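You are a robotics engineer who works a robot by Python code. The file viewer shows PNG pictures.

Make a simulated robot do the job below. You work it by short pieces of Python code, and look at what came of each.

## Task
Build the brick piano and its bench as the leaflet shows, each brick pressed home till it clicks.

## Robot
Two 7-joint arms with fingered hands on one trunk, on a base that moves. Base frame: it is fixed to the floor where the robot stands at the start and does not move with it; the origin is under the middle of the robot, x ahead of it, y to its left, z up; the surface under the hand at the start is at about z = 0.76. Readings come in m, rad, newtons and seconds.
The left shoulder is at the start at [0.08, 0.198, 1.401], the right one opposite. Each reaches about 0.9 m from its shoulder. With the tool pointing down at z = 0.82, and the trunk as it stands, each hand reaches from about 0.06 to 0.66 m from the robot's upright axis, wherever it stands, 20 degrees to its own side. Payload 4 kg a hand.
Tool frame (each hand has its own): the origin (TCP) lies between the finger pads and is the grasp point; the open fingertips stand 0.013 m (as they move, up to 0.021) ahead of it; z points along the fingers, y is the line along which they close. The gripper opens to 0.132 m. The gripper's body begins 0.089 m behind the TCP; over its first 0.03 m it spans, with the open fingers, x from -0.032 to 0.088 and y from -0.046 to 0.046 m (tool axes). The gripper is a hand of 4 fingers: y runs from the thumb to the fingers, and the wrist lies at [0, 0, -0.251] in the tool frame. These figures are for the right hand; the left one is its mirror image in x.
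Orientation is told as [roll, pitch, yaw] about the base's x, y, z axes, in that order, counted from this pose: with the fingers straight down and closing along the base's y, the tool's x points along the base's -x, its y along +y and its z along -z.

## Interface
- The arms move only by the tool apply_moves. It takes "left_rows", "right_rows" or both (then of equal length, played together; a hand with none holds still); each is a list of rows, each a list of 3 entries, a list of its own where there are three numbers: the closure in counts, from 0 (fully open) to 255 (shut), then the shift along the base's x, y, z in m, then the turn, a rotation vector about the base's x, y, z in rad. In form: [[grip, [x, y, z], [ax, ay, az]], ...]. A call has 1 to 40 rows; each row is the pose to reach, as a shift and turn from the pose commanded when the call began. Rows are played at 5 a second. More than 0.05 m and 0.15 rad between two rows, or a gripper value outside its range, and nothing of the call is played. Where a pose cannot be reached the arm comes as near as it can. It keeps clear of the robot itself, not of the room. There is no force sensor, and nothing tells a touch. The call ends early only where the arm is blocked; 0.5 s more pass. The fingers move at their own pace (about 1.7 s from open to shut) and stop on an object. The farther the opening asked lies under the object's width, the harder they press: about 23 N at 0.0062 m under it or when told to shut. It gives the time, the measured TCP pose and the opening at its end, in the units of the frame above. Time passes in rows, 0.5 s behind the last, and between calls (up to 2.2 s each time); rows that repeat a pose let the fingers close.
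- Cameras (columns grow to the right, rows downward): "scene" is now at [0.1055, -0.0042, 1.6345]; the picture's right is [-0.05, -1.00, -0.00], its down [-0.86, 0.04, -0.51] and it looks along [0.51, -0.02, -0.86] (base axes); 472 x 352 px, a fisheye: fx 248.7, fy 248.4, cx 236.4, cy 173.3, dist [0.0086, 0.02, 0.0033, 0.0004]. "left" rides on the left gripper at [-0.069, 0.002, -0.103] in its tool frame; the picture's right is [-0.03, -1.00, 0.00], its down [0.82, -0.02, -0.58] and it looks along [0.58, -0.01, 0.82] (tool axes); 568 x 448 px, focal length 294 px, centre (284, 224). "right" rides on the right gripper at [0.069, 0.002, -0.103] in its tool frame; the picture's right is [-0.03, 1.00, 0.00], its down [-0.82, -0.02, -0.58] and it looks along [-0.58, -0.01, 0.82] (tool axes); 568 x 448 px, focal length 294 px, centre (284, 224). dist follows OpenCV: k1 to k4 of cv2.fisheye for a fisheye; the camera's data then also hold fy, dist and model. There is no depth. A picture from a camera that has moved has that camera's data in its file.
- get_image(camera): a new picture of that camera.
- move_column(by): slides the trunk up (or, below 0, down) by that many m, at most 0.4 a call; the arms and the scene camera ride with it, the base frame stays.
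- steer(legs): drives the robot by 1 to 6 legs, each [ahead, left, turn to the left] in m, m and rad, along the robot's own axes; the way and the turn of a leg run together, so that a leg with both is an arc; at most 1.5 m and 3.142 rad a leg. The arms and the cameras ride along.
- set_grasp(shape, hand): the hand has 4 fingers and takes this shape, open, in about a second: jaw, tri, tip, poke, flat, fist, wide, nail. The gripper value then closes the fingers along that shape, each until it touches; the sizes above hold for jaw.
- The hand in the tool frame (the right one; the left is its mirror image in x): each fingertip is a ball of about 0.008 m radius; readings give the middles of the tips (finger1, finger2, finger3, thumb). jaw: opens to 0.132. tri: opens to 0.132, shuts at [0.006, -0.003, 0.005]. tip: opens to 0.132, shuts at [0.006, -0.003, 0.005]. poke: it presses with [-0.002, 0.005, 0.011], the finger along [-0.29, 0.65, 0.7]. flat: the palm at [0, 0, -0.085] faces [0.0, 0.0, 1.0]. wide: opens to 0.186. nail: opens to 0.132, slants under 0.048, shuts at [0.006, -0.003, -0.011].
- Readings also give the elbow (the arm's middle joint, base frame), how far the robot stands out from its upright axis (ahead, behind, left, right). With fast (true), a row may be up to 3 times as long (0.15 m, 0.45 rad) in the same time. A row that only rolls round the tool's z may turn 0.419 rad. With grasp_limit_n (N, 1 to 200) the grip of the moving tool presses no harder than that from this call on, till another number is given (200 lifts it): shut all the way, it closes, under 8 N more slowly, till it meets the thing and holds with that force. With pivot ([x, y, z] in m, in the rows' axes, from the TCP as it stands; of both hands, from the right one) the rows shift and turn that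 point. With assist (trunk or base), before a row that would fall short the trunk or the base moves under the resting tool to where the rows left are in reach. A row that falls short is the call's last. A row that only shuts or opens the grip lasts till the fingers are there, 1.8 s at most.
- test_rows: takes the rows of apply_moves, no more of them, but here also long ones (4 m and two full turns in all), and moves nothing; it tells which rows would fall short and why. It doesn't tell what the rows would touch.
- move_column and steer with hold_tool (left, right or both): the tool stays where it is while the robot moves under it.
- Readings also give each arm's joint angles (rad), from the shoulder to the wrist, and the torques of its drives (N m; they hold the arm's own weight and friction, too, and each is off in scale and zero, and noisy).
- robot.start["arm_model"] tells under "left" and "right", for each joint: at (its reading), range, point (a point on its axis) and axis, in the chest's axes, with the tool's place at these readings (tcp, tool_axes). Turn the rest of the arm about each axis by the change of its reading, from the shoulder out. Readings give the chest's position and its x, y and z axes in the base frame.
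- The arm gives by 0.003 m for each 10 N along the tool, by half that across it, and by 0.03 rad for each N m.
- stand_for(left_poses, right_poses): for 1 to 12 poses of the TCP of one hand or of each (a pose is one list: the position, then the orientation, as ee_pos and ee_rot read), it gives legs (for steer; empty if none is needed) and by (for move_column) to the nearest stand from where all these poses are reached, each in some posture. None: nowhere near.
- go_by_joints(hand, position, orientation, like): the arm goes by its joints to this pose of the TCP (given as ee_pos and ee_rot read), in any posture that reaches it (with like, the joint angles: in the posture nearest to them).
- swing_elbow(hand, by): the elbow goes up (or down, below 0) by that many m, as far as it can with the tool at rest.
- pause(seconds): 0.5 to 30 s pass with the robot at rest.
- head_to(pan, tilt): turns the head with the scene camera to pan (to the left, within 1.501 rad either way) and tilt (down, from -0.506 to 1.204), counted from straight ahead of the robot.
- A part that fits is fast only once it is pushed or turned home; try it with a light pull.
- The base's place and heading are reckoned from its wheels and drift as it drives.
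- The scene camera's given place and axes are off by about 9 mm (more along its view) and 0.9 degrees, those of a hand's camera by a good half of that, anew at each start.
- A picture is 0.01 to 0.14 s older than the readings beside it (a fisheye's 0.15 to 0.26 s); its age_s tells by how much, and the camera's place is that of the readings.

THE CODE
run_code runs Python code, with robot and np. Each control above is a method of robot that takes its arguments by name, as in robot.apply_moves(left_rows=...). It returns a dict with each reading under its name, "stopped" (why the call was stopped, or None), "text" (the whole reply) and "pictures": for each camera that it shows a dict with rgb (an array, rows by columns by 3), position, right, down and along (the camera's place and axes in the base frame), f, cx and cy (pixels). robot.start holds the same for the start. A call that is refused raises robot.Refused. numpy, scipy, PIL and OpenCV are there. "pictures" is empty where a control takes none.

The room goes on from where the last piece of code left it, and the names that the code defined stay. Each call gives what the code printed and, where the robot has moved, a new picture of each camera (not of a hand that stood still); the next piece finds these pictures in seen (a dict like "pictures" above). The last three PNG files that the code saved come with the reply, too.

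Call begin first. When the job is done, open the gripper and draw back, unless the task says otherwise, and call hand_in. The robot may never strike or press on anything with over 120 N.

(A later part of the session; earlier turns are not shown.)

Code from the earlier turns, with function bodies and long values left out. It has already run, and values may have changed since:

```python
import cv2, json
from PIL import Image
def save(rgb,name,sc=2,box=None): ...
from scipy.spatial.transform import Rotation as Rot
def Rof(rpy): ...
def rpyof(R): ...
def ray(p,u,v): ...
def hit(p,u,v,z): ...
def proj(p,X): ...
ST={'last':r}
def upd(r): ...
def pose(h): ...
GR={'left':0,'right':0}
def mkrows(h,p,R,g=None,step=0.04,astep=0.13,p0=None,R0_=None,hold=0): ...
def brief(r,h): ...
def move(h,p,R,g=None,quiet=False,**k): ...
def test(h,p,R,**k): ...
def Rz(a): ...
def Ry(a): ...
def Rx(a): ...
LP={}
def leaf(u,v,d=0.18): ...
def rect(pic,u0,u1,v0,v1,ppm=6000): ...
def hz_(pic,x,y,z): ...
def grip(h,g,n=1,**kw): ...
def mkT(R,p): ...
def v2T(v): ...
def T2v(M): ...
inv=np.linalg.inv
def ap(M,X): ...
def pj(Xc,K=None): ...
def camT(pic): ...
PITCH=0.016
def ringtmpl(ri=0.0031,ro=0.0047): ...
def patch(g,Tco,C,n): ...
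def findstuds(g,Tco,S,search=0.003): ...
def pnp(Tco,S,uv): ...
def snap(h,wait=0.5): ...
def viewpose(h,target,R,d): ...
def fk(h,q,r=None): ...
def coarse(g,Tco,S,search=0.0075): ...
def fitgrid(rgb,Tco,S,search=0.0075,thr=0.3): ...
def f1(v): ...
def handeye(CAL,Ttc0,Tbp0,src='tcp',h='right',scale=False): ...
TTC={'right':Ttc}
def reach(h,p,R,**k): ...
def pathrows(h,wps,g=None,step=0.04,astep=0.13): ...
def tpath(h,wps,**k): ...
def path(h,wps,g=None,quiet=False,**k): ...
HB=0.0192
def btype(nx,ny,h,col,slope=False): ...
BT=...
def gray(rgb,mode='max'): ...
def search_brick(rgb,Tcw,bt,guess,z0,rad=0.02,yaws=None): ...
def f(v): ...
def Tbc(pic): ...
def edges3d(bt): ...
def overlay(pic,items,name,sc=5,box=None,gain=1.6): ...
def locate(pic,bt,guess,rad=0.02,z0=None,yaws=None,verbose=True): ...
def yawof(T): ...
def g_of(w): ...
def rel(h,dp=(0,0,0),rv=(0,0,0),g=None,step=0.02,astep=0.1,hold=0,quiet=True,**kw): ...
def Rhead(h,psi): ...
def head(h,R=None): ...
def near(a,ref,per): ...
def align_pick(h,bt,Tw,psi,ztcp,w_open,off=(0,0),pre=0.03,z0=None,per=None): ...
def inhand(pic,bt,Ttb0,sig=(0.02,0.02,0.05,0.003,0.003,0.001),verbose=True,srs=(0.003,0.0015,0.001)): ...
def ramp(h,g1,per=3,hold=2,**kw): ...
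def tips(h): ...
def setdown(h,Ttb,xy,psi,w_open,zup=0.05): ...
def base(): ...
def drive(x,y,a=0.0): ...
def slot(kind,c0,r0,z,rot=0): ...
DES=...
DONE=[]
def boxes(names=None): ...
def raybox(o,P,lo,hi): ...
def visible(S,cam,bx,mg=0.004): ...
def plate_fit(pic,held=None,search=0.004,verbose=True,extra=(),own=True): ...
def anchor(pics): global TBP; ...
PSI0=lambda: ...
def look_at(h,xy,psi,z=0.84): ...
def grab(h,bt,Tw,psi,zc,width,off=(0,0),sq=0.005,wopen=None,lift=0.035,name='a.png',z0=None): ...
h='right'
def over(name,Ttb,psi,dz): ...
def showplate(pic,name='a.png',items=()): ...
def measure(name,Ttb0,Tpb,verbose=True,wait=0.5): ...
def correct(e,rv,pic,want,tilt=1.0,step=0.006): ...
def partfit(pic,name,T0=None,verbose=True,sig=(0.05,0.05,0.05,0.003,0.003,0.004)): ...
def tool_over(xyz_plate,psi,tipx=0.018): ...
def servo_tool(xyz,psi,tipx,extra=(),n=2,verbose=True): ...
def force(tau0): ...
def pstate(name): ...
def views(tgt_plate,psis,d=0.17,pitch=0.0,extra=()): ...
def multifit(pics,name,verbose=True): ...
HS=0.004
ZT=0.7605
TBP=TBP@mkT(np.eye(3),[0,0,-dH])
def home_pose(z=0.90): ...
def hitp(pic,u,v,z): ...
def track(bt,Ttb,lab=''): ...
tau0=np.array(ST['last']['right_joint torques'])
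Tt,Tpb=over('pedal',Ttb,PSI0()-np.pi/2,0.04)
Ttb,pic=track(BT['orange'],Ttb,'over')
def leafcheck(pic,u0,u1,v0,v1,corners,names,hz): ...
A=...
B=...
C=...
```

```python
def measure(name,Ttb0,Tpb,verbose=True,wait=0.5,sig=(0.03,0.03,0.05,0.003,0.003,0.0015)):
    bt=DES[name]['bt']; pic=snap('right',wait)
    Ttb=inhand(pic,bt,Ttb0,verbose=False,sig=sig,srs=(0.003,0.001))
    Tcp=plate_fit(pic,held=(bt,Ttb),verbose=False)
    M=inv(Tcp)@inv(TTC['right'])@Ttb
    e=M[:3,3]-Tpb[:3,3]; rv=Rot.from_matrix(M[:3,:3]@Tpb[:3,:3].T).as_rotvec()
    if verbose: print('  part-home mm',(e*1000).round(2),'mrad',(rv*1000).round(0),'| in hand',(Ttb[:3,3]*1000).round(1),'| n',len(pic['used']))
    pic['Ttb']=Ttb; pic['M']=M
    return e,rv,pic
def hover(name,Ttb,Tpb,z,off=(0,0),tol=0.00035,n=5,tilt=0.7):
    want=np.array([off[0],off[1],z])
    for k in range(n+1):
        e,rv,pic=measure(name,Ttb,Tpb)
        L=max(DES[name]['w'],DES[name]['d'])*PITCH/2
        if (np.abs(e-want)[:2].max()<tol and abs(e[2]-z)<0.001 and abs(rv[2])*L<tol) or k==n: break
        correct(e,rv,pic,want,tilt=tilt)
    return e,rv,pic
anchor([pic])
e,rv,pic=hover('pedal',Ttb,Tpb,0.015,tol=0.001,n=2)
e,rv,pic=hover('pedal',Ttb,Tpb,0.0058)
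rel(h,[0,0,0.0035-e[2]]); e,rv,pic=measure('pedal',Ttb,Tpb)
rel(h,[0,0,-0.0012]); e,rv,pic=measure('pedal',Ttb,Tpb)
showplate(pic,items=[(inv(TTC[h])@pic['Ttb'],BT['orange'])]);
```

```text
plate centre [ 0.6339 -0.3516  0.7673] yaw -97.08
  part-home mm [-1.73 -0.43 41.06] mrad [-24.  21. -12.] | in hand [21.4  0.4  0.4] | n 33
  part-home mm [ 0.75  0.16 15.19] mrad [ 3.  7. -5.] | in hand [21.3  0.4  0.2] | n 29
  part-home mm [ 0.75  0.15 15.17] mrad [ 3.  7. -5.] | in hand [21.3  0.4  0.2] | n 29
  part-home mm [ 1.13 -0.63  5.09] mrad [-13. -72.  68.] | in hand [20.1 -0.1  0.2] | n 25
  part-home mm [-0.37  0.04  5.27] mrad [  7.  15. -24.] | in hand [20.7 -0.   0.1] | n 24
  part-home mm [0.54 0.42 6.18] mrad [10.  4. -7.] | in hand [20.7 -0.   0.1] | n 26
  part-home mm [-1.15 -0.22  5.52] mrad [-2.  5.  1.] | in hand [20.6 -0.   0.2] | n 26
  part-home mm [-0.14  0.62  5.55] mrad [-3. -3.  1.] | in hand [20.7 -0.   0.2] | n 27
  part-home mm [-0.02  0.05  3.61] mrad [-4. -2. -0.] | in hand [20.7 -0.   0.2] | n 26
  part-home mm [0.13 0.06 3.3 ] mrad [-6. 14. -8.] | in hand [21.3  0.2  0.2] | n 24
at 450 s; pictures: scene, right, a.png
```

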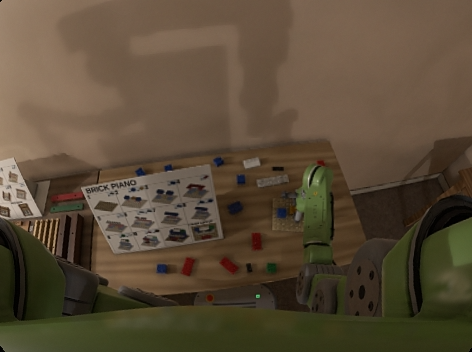

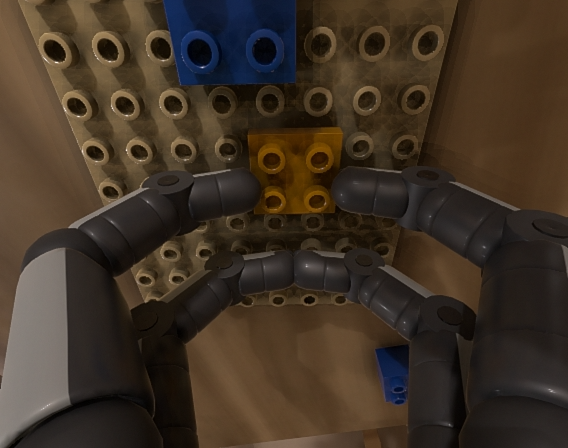

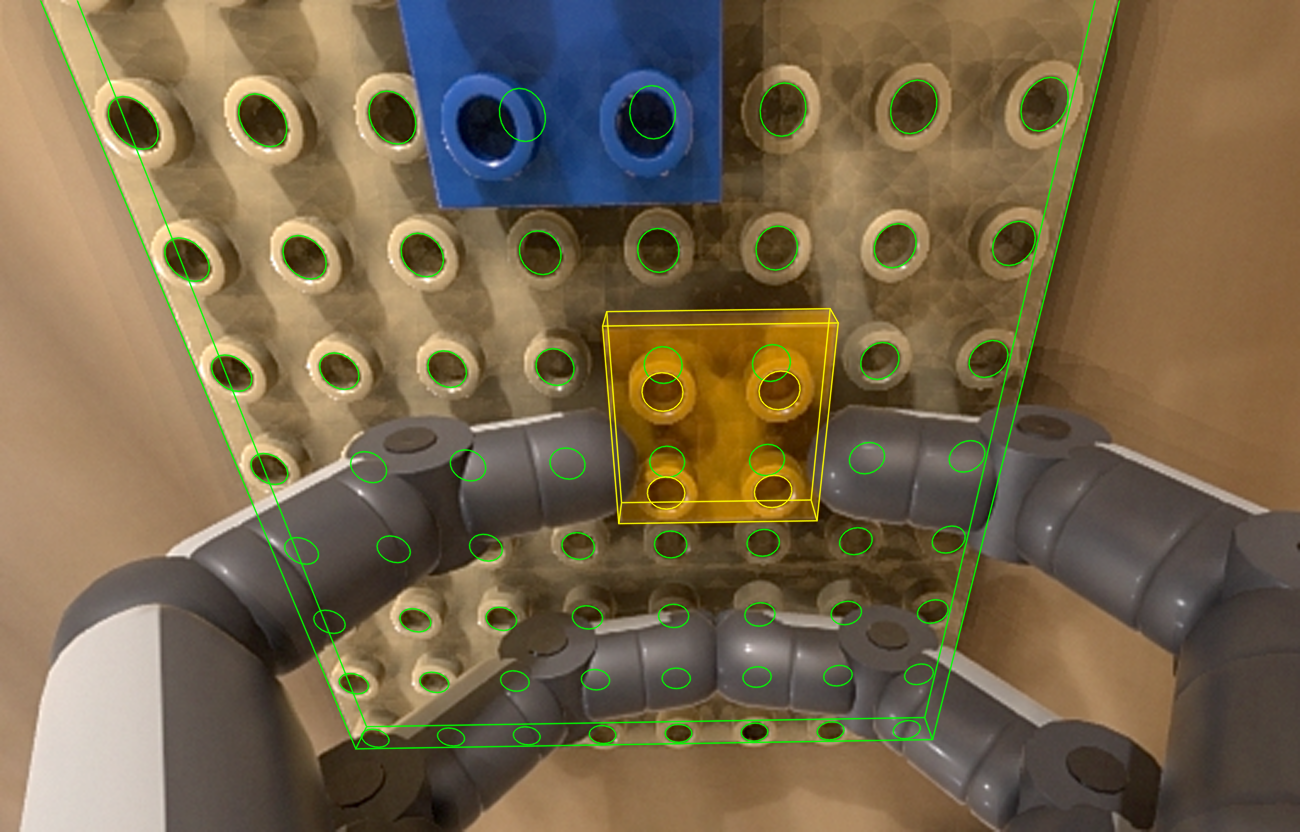

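```python
def release(w,up=0.03):
    grip('right',g_of(w),3,grasp_limit_n=200); rel('right',[0,0,up],step=0.01)
def check(name,extra=()):
    pic=snap('right'); plate_fit(pic,extra=[name]+list(extra),verbose=False); return partfit(pic,name),pic
release(0.044); M,pic=check('pedal')
overlay(pic,[(pic['Tcp']@DES['pedal']['T'],BT['orange'])],'a.png',6);
```

```text
pedal vs home mm [-0.11  0.07  3.81] mrad [-7. 16. -1.] studs 4
at 454 s; pictures: scene, right, a.png
```

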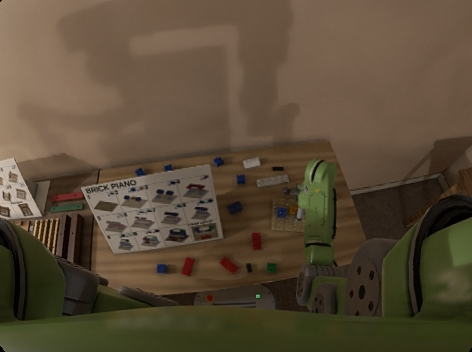

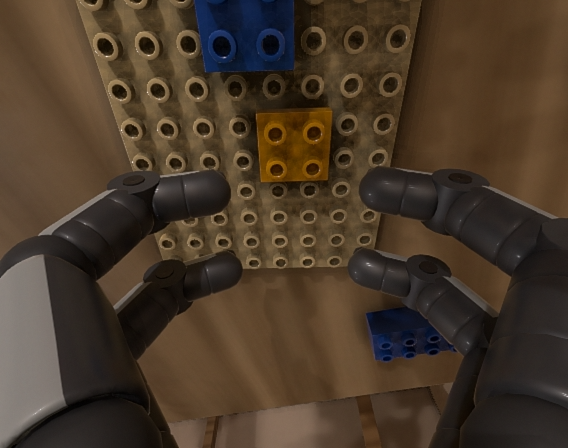

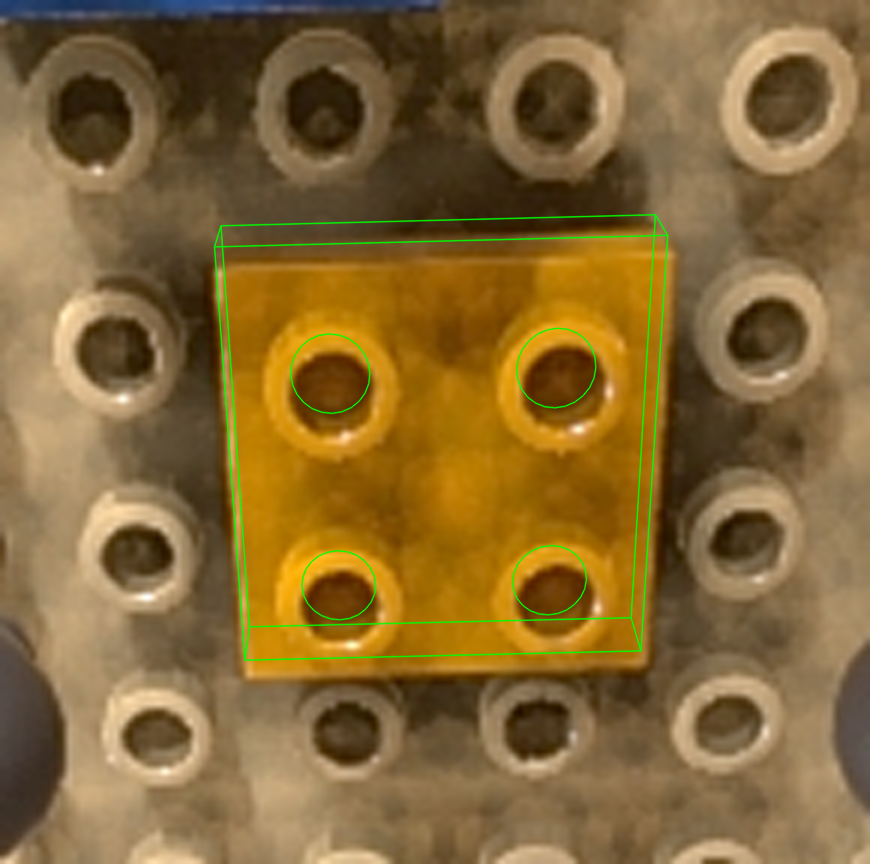

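```python
def shape(shp,g=0):
    if ST['last']['right_shape']!=shp: upd(robot.set_grasp(shape=shp,hand='right')); GR['right']=0
    grip('right',g,3,grasp_limit_n=200)
def press(name,psi,tipx=0.018,at=(0,0),Fmax=30,maxtravel=0.034,step=0.003,first=0.006,rest=0.0035,up=0.02,extra=(),approach=True,sink=-0.0019):
    """press with the shut jaw; at: offset from the part's middle in the plate frame"""
    global tau0
    d=DES[name]; top=d['T'][:3,3]+[at[0],at[1],d['bt']['h']+HS]; ex=[name]+list(extra)
    if approach:
        p,R=tool_over(top+[0,0,rest+0.012],psi,tipx); path('right',[(p,R)],quiet=True,step=0.025)
    servo_tool(top+[0,0,rest+0.002],psi,tipx,extra=ex,n=4,verbose=False)
    tau0=np.array(ST['last']['right_joint torques']); tot=0; log=[]
    while tot<maxtravel-1e-6:
        dz=first if tot==0 else step
        r=rel('right',[0,0,-dz],step=0.002); tot+=dz
        pic=snap('right'); Tcp=plate_fit(pic,extra=ex,verbose=False); Tm=inv(Tcp)@inv(TTC['right'])
        o=ap(Tm,[tipx,0,0.013])-top; Fz=force(tau0)
        print('   %2d mm: tips'%round(tot*1000),(o*1000).round(1),'F %.0f'%Fz)
        if Fz>Fmax or r['stopped']: break
    print('   tips',tips('right'))
    rel('right',[0,0,tot*0.6],step=0.005); rel('right',[0,0,tot*0.4+up],step=0.012)
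    return pic
rel(h,[0,0,0.02]); shape('jaw',255)
pic=press('pedal',PSI0()-np.pi/2,Fmax=27)
grip(h,g_of(0.08),2)
V=views(DES['pedal']['T'][:3,3]+[0,0,0.01],(-1.3,0,1.3),extra=['pedal']); M=multifit(V,'pedal')
```

```text
6 mm: tips [-0.2  0.1  2.8] F 6
    9 mm: tips [-1.   0.4  1.5] F 9
   12 mm: tips [-0.8  0.4  0.1] F 12
   15 mm: tips [-0.2  0.9 -1. ] F 16
   18 mm: tips [-0.2  1.2 -1.2] F 19
   21 mm: tips [-0.2  1.8 -1.9] F 24
   24 mm: tips [-0.2  2.  -2.3] F 29
   tips [[18.3, 4.0, 2.7], [-17.8, 5.2, 4.6], [-18.0, -4.0, 4.9], [17.8, -3.5, 3.6]]
pedal vs home mm [ 0.06 -0.01  0.09] mrad [ 1. -6. -1.] stud z 0.03 0.14 res 0.06 n [4, 4, 4]
at 490 s; pictures: scene, right
```

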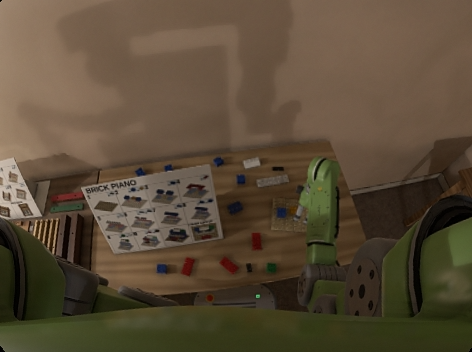

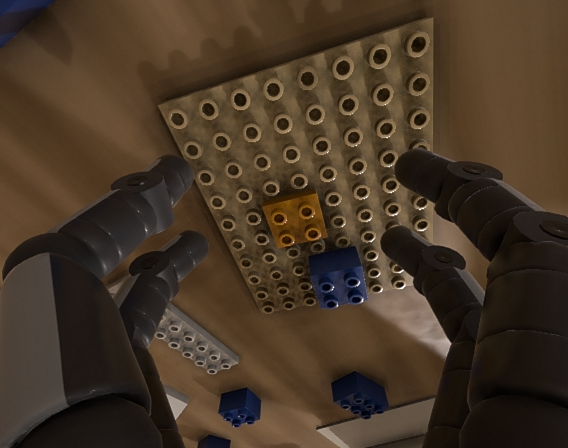

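```python
DONE.append('pedal'); anchor(V)
home_pose()
r=drive(0.25,-0.08)
grip(h,g_of(0.06),1)
pic=look_at(h,(0.792,-0.155),0.0); Tw=locate(pic,BT['b22'],(0.792,-0.155))
Ttb=grab(h,BT['b22'],Tw,-0.1,0.0145,0.032,off=(0.018,0))
```

```text
plate centre [ 0.6335 -0.3501  0.7672] yaw -98.49
base [0.246, -0.08, -0.003] None
  found [ 0.7937 -0.1584] yaw 0.9 score 0.56 studs 4 / 4 res 0.05
  found [ 0.7938 -0.1597] yaw 0.8 score 0.58 studs 4 / 4 res 0.11
  corr mm [ -2.3   0.6 -30.4] mrad [-2. -1.  3.]
  found [ 0.7943 -0.16  ] yaw 0.4 score 0.57 studs 4 / 4 res 0.11
  corr mm [ 1.1 -0.2  0.1] mrad [ -4.   2. -13.]
  found [ 0.794  -0.1592] yaw 0.6 score 0.57 studs 4 / 4 res 0.22
  in hand: pos mm [17.7 -0.2 18.9] change mrad/mm [-16.2   0.2  -4.2  -0.4  -0.4   0.8] studs 4 res 0.06
  in hand: pos mm [17.7  0.2 18.5] change mrad/mm [ 0.4  1.3 -6.6 -0.   0.4  0.3] studs 4 res 0.02
  w 0.0278 [[17.6, 21.6, 5.1], [-18.5, 21.6, 5.8], [-18.3, -22.3, 4.8], [18.3, -22.1, 5.8]]
  in hand: pos mm [17.8  0.  18.5] change mrad/mm [-6.5  4.9  3.8 -0.1 -0.2 -0. ] studs 4 res 0.06
at 509 s; pictures: scene, right, left, a.png
```

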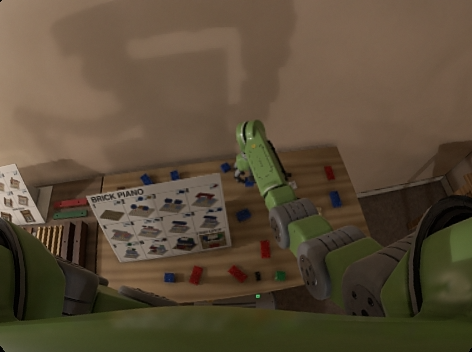

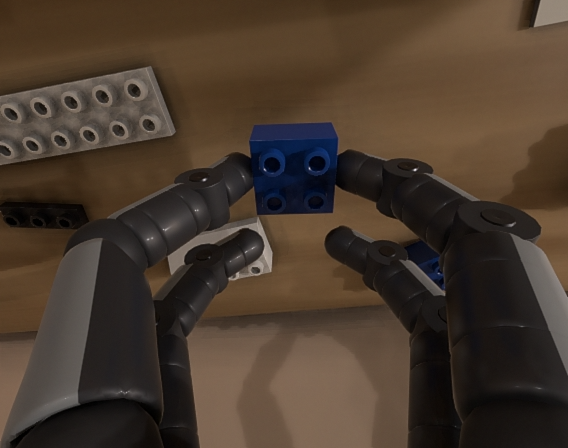

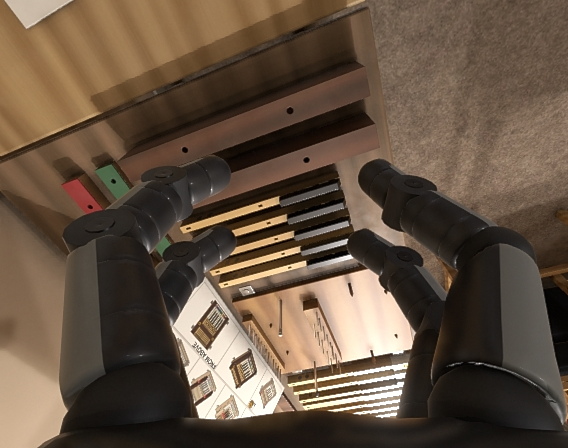

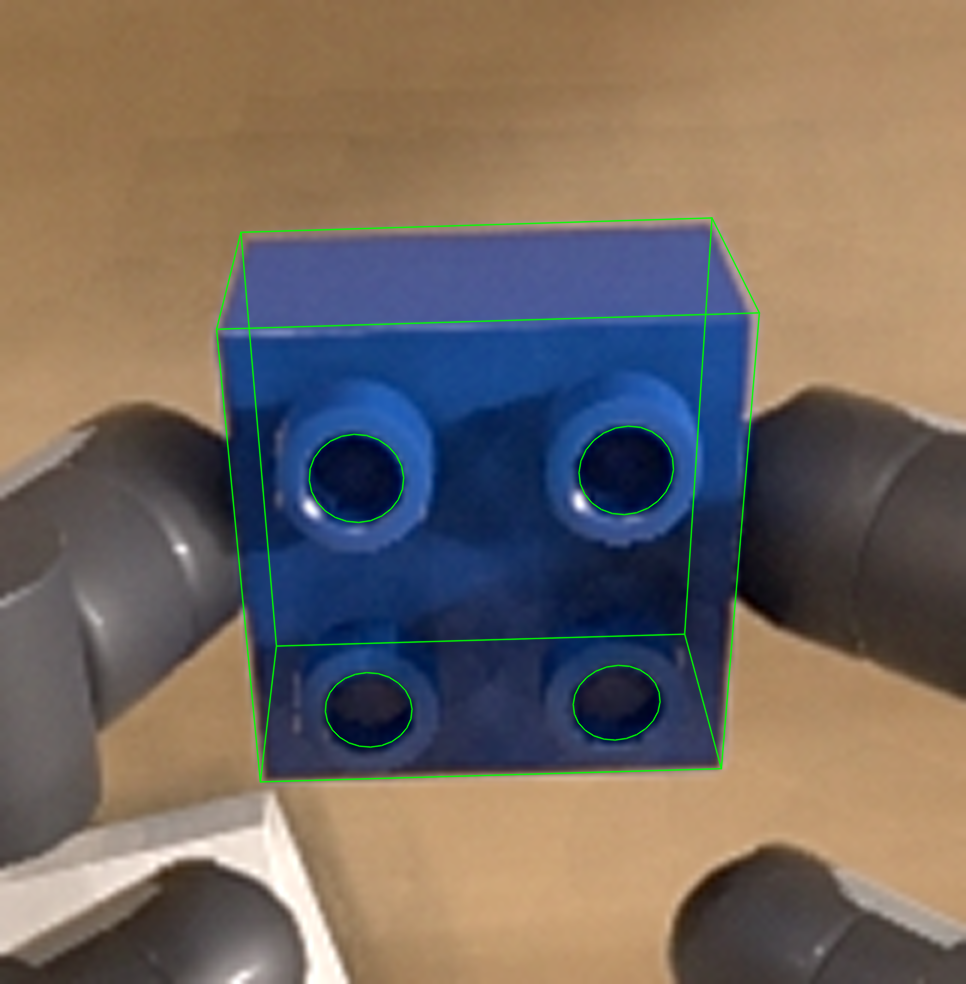

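```python
def bring(name,Ttb,psi,dz=0.04,zsafe=None):
    Tt,Tpb=over(name,Ttb,psi,dz); p,R=pose('right')
    ztop=max([b[1][2] for b in boxes()])+HS+TBP[2,3]
    zs=max(Tt[2,3],ztop+0.015+max(Ttb[2,3],0.013)) if zsafe is None else zsafe
    Rt=Rhead('right',head('right',Tt[:3,:3]))
    wps=[] if p[2]>zs-0.002 else [([p[0],p[1],zs],R)]
    wps+=[([Tt[0,3],Tt[1,3],zs],Rt)]
    path('right',wps,step=0.025,astep=0.12,quiet=True)
    bt=DES[name]['bt']; pic=snap('right'); Ttb=inhand(pic,bt,Ttb,sig=(0.03,0.03,0.05,0.003,0.003,0.0015))
    plate_fit(pic,held=(bt,Ttb),search=0.0075); anchor([pic])
    showplate(pic,'b.png',items=[(inv(TTC['right'])@Ttb,bt)])
    return Ttb,Tpb
def seat(name,Ttb,Tpb,zend=0.0025):
    e,rv,pic=hover(name,Ttb,Tpb,0.013,tol=0.001,n=2)
    e,rv,pic=hover(name,Ttb,Tpb,0.0058,tol=0.0004)
    correct(e,rv,pic,[0,0,0.0036],tilt=0); e,rv,pic=measure(name,Ttb,Tpb)
    rel('right',[0,0,zend-0.0036]); e,rv,pic=measure(name,Ttb,Tpb)
    overlay(pic,[(inv(TTC['right'])@pic['Ttb'],DES[name]['bt']),(pic['Tcp']@Tpb,DES[name]['bt'])],'a.png',6)
    return e,rv,pic
Ttb,Tpb=bring('legR',Ttb,PSI0())
e,rv,pic=seat('legR',Ttb,Tpb)
```

```text
in hand: pos mm [17.5 -0.1 18.7] change mrad/mm [-0.9 -7.3 -6.8  0.3 -0.1 -0.1] studs 4 res 0.03
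  plate: studs 36 / 59 res 0.08 off mm [-1.9  0.2  0.3] mrad [-1.  1.  2.]
  plate centre [ 0.634  -0.3483  0.7675] yaw -98.39
  part-home mm [-0.51  1.5  42.42] mrad [ -3. -11.  -6.] | in hand [17.5 -0.1 18.7] | n 36
  part-home mm [ 0.78  0.39 12.7 ] mrad [-13. -11.   4.] | in hand [17.7 -0.3 18.3] | n 30
  part-home mm [ 0.54  0.78 12.56] mrad [-4.  1. 26.] | in hand [17.3 -0.1 18.4] | n 30
  part-home mm [ 0.72 -0.3   5.35] mrad [ -4.  -5. -34.] | in hand [17.7 -0.6 18.5] | n 29
  part-home mm [-0.06 -0.05  6.11] mrad [  6. -12.  29.] | in hand [17.  -0.6 18.4] | n 30
  part-home mm [-0.57 -0.8   5.59] mrad [ -6.   0. -24.] | in hand [17.6 -0.3 18.6] | n 30
  part-home mm [-0.09  0.18  5.84] mrad [-3. 13. -4.] | in hand [17.4  0.  19. ] | n 31
  part-home mm [-0.01 -0.18  4.23] mrad [ 9. -3.  3.] | in hand [17.7 -0.3 18.1] | n 29
  part-home mm [ 0.57 -0.07  3.56] mrad [ 6. -8. -4.] | in hand [17.5 -0.3 18. ] | n 29
at 522 s; pictures: scene, right, b.png, a.png
```

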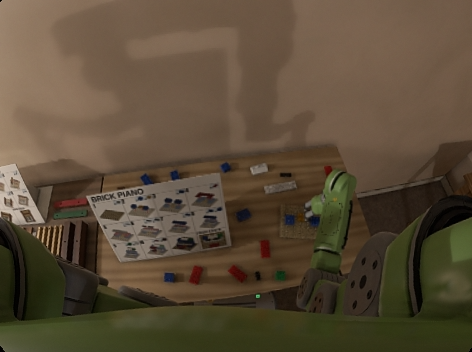

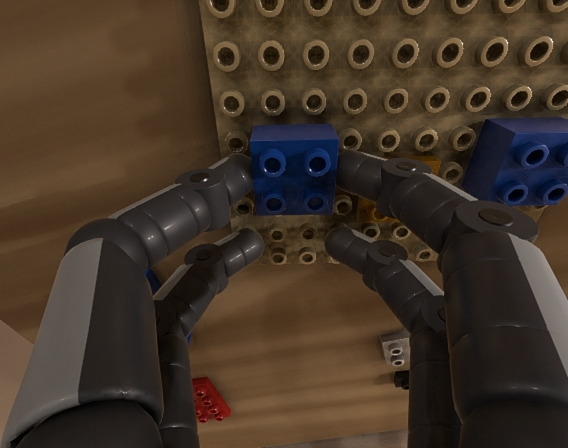

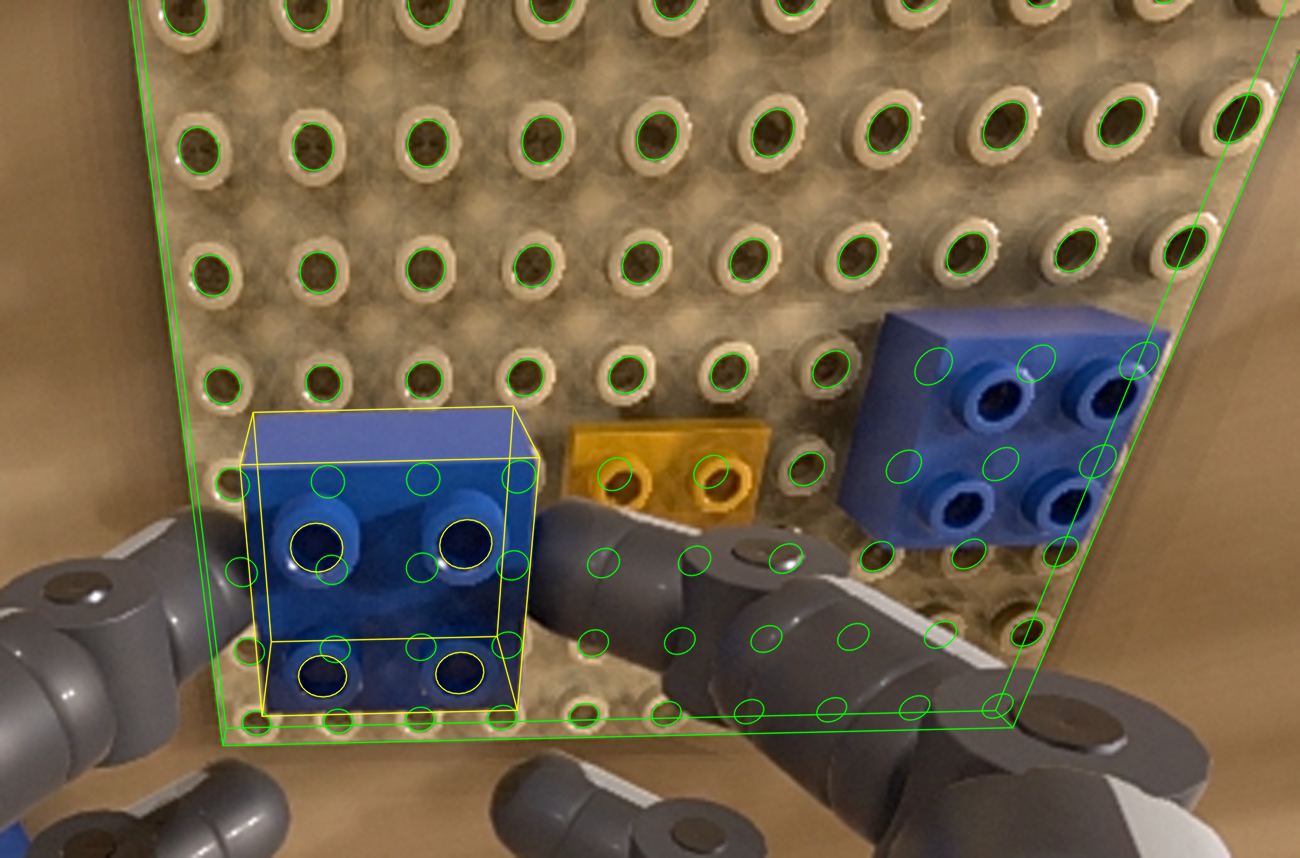

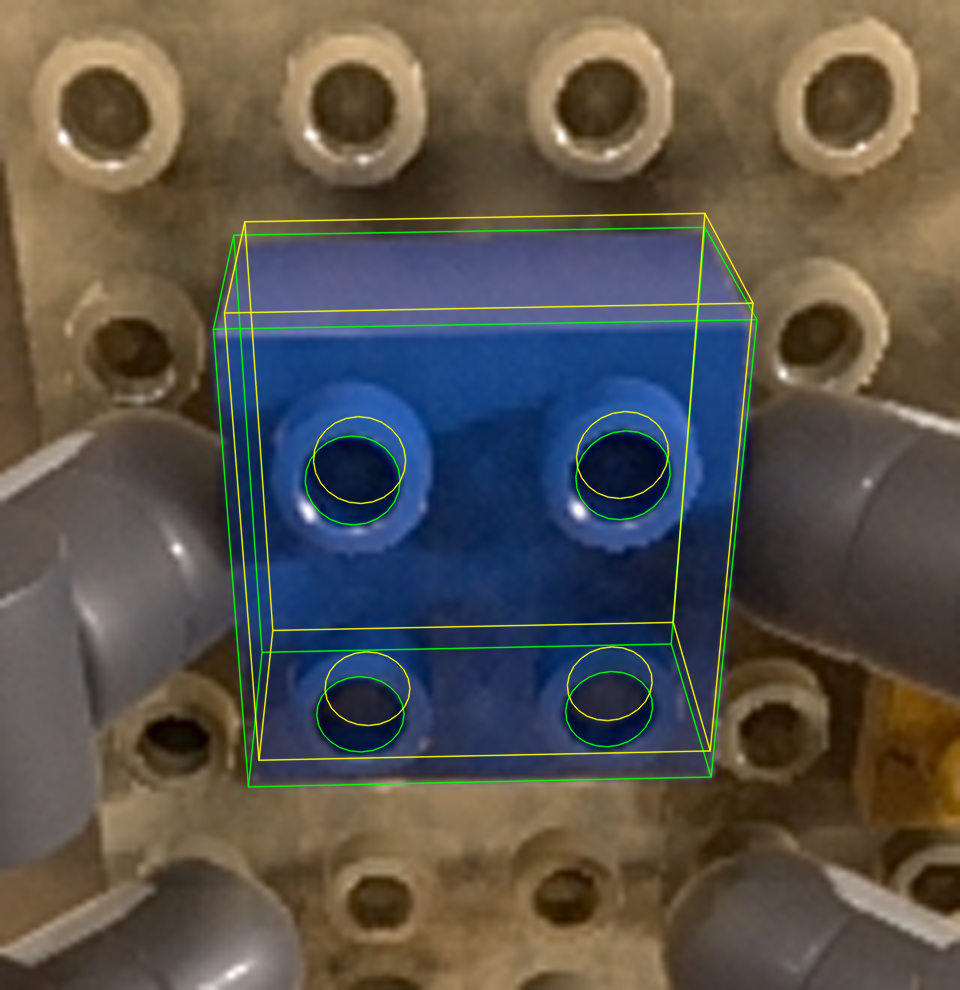

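```python
def ok_to_press(M,name,tol=0.0012):
    if M is None: return False
    H=DES[name]['T']; e=ap(M,DES[name]['bt']['S'])-ap(H,DES[name]['bt']['S'])
    print('   stud offsets: lateral max %.2f, z %.2f..%.2f'%(np.abs(e[:,:2]).max()*1000,e[:,2].min()*1000,e[:,2].max()*1000))
    return np.abs(e[:,:2]).max()<tol and e[:,2].max()<0.0052
def verify(name,psis=(-1.3,0,1.3),d=0.17):
    V=views(DES[name]['T'][:3,3]+[0,0,DES[name]['bt']['h']],psis,d=d,extra=[name]); M=multifit(V,name)
    ims=[overlay(p,[(p['Tcp']@DES[name]['T'],DES[name]['bt'])],None,3,box=(184,134,384,314)) for p in V]
    Image.fromarray(np.hstack(ims)).save('a.png'); anchor(V)
    return V,M
ramp(h,g_of(0.044),per=4); rel(h,[0,0,0.03],step=0.01)
M,pic=check('legR')
if ok_to_press(M,'legR'):
    shape('jaw',255); pic=press('legR',PSI0(),Fmax=27); grip(h,g_of(0.08),2); V,M=verify('legR')
```

```text
legR vs home mm [0.28 0.01 3.82] mrad [18. 15.  1.] studs 4
   stud offsets: lateral max 0.62, z 3.55..4.08
    6 mm: tips [0.8 0.6 2.3] F 6
    9 mm: tips [0.9 2.1 0.5] F 10
   12 mm: tips [ 0.6  1.5 -0.7] F 11
   15 mm: tips [ 0.7  1.2 -1.1] F 16
   18 mm: tips [ 1.   1.  -1.5] F 17
   21 mm: tips [ 1.2  1.  -1.9] F 22
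   24 mm: tips [ 1.6  1.  -2.3] F 26
   27 mm: tips [ 1.8  1.  -2.5] F 31
   tips [[18.1, 5.2, 3.7], [-18.4, 5.0, 5.3], [-18.0, -4.6, 5.2], [18.0, -3.8, 2.2]]
legR vs home mm [-0.21 -0.1  -0.02] mrad [-4.  4.  3.] stud z -0.09 0.04 res 0.07 n [4, 4, 4]
  plate centre [ 0.6325 -0.3504  0.7672] yaw -98.42
at 553 s; pictures: scene, right, a.png
```

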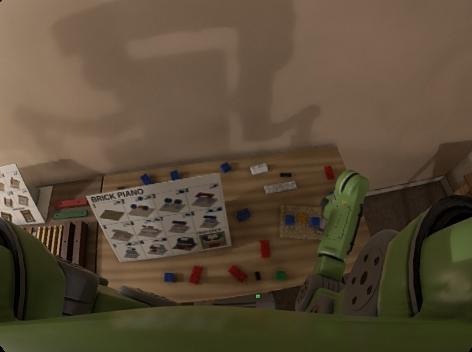

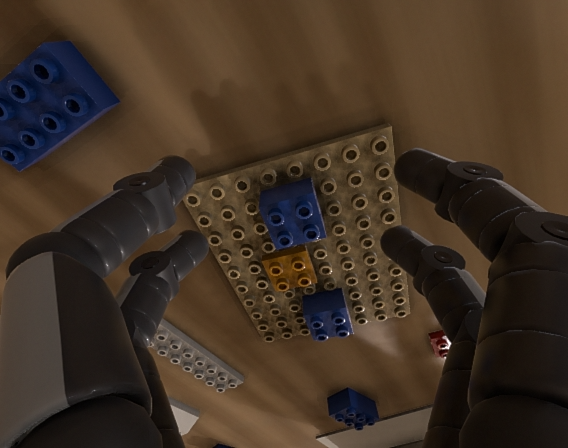

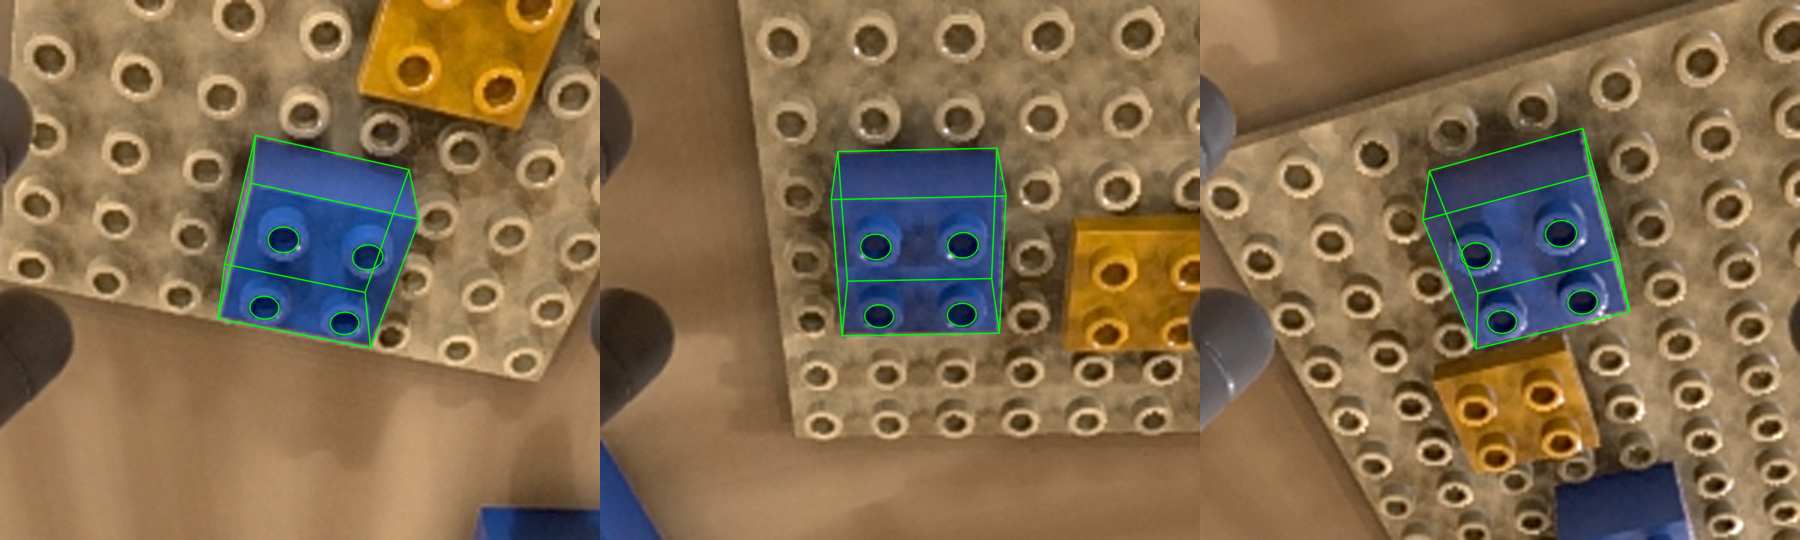

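```python
DONE.append('legR')
p,R=pose(h); path(h,[([p[0],p[1],0.89],R),([0.675,-0.20,0.88],Rhead(h,1.45))],quiet=True)
pA=snap(h); Tw=locate(pA,BT['b23'],(0.672,-0.128))
save(pA['rgb'],'a.png',2.5)
```

```text
found [ 0.673  -0.1332] yaw 112.5 score 0.53 studs 6 / 6 res 0.06
at 556 s; pictures: scene, right, a.png
```

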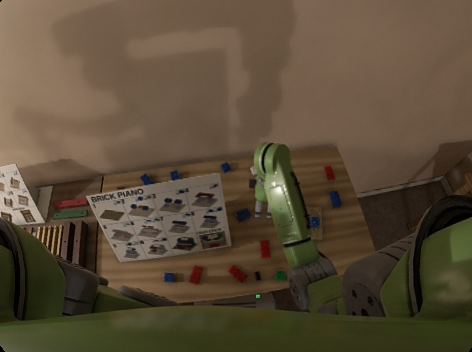

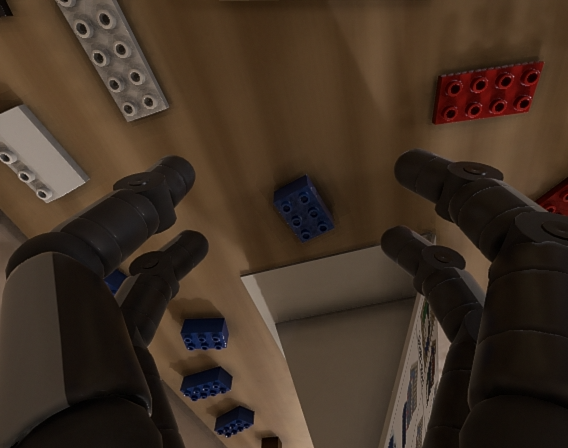

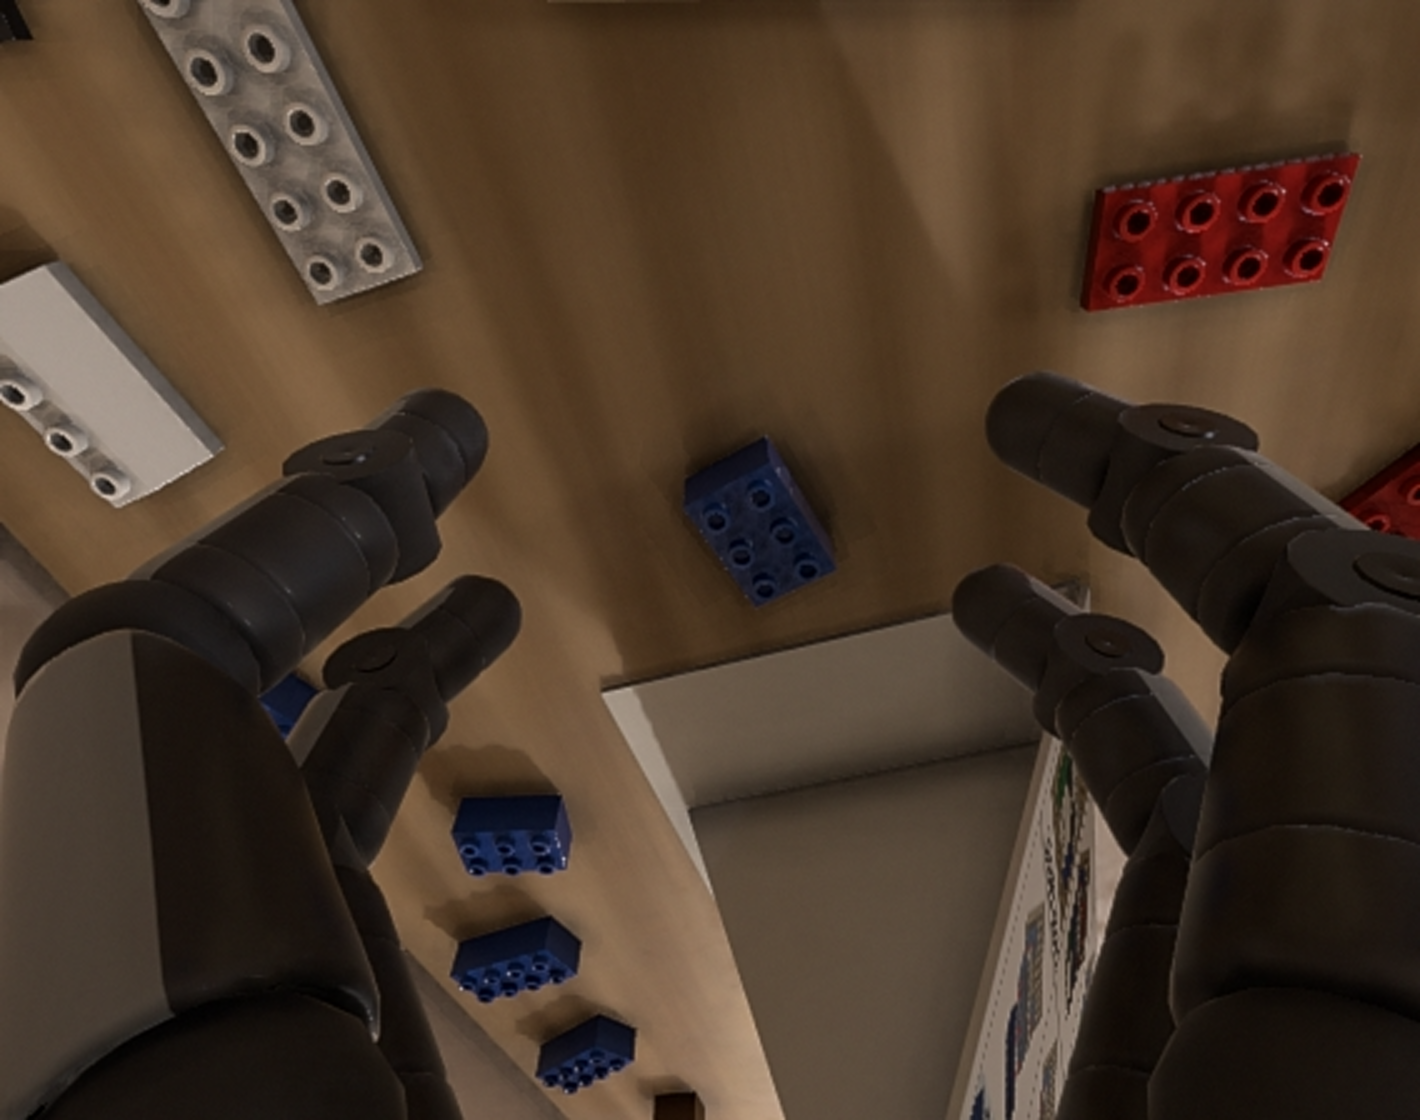

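```python
print('leaflet foot',hitp(pA,241,276,ZT).round(3),hitp(pA,434,232,ZT).round(3))
for n,g_ in (('b23',(0.80,0.03)),('b24',(0.835,0.14)),('b24',(0.825,0.27))): locate(pA,BT[n],g_)
GR[h]=g_of(0.044)
Ttb=grab(h,BT['b23'],Tw,1.96,0.013,0.032,off=(-0.018,0),lift=0.012)
```

```text
leaflet foot [ 0.747 -0.056  0.76 ] [ 0.556 -0.084  0.76 ]
  found [0.8068 0.0207] yaw 174.5 score 0.32 studs 4 / 6 res 0.09
  found [0.8393 0.132 ] yaw 19.5 score 0.23 studs 3 / 8 res 0.08
  found [0.8305 0.2545] yaw 39.0 score 0.18 studs 1 / 8 res None
  found [ 0.6734 -0.1327] yaw 112.5 score 0.6 studs 6 / 6 res 0.21
  corr mm [  0.5   0.8 -29.5] mrad [-3.  1.  1.]
  found [ 0.6737 -0.1332] yaw 112.7 score 0.57 studs 6 / 6 res 0.11
  corr mm [-0.4 -0.4 -0.7] mrad [-3.  1.  5.]
  found [ 0.6737 -0.1332] yaw 112.7 score 0.56 studs 6 / 6 res 0.1
  in hand: pos mm [-17.9   0.7  19. ] change mrad/mm [ 5.3  1.9  0.8  0.2  0.1 -0.3] studs 6 res 0.05
  in hand: pos mm [-17.7   0.3  18.9] change mrad/mm [-4.7  3.8 -2.7 -0.2 -0.5  0.1] studs 6 res 0.07
  w 0.0276 [[18.4, 21.7, 4.8], [-18.4, 22.5, 5.1], [-18.1, -22.7, 4.9], [17.9, -22.2, 4.9]]
  in hand: pos mm [-18.    0.4  18.7] change mrad/mm [24.9 -3.9  0.4  0.3  0.1  0.2] studs 6 res 0.05
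at 565 s; pictures: scene, right, a.png
```

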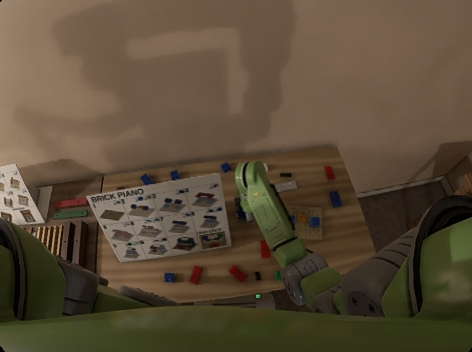

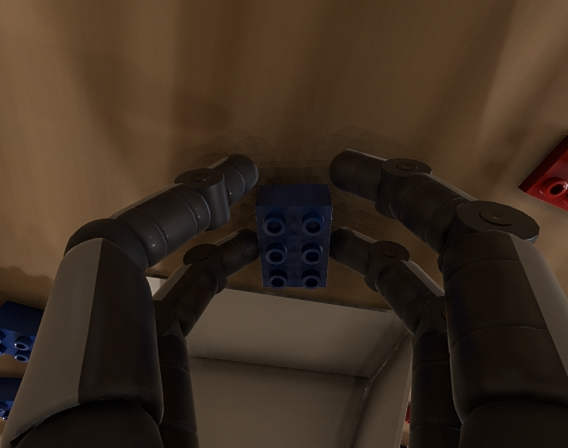

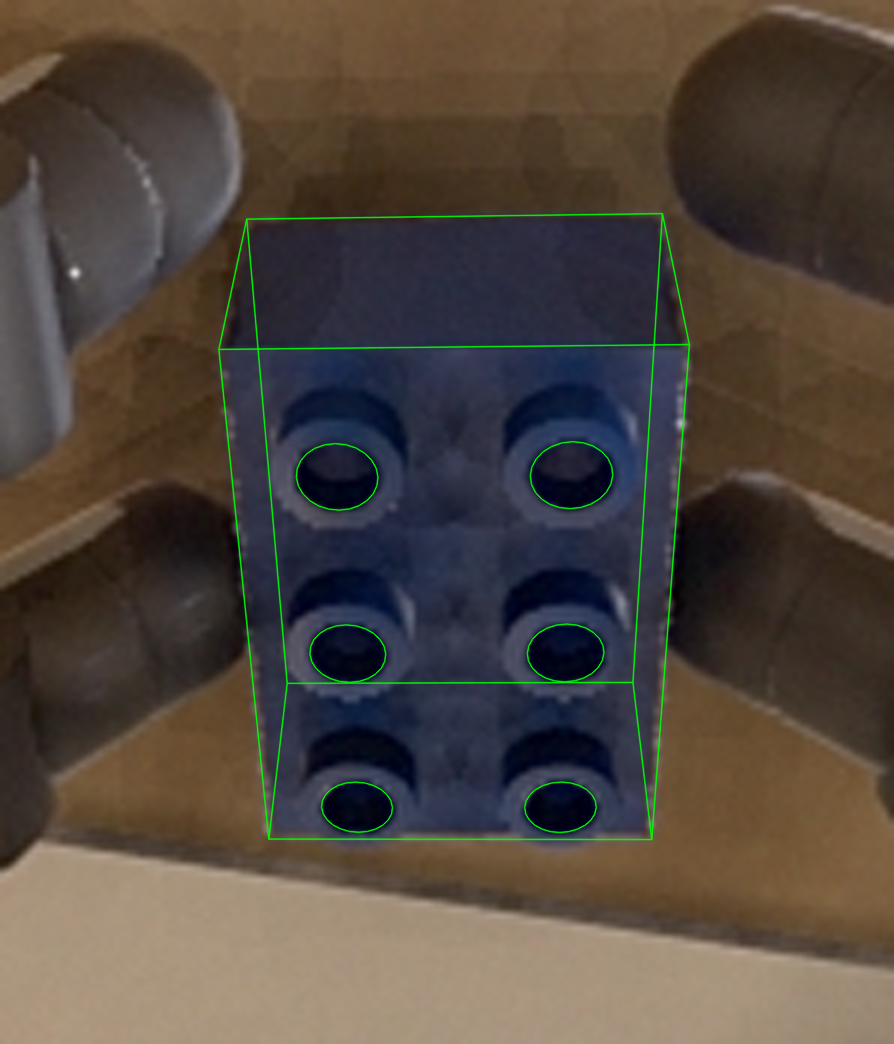

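```python
setdown(h,Ttb,(0.668,-0.188),1.6,0.046,zup=0.035)
p,R=pose(h); path(h,[([0.66,-0.20,0.83],Rhead(h,0.8)),([0.655,-0.19,0.83],Rhead(h,0.03))],g=g_of(0.062),quiet=True)
pic=snap(h); Tw=locate(pic,BT['b23'],(0.668,-0.188))
Ttb=grab(h,BT['b23'],Tw,0.0,0.0155,0.048,off=(0.018,0),sq=0.006)
```

```text
found [ 0.6674 -0.1873] yaw 91.9 score 0.63 studs 6 / 6 res 0.06
  found [ 0.6673 -0.1867] yaw 92.1 score 0.61 studs 6 / 6 res 0.1
  corr mm [ -1.2   1.5 -29.3] mrad [-0.  6.  3.]
  found [ 0.6658 -0.1867] yaw 92.0 score 0.61 studs 6 / 6 res 0.24
  corr mm [ 0.9  0.2 -1.5] mrad [-1.  2.  2.]
  found [ 0.6673 -0.188 ] yaw 92.0 score 0.61 studs 6 / 6 res 0.35
  in hand: pos mm [18.4 -0.6 19.7] change mrad/mm [-1.4 -0.8  0.2  0.   0.5  1.2] studs 6 res 0.05
  in hand: pos mm [18.7  0.6 19.7] change mrad/mm [ -2.9  -1.4 -13.7   1.3   0.4   0. ] studs 6 res 0.05
  w 0.0433 [[18.2, 30.1, 5.1], [-18.5, 28.6, 5.2], [-18.5, -29.6, 4.5], [17.6, -29.2, 4.9]]
  in hand: pos mm [18.8  0.6 19.9] change mrad/mm [13.1 -5.9  0.7 -0.1  0.1 -0.2] studs 6 res 0.07
at 584 s; pictures: scene, right, a.png
```

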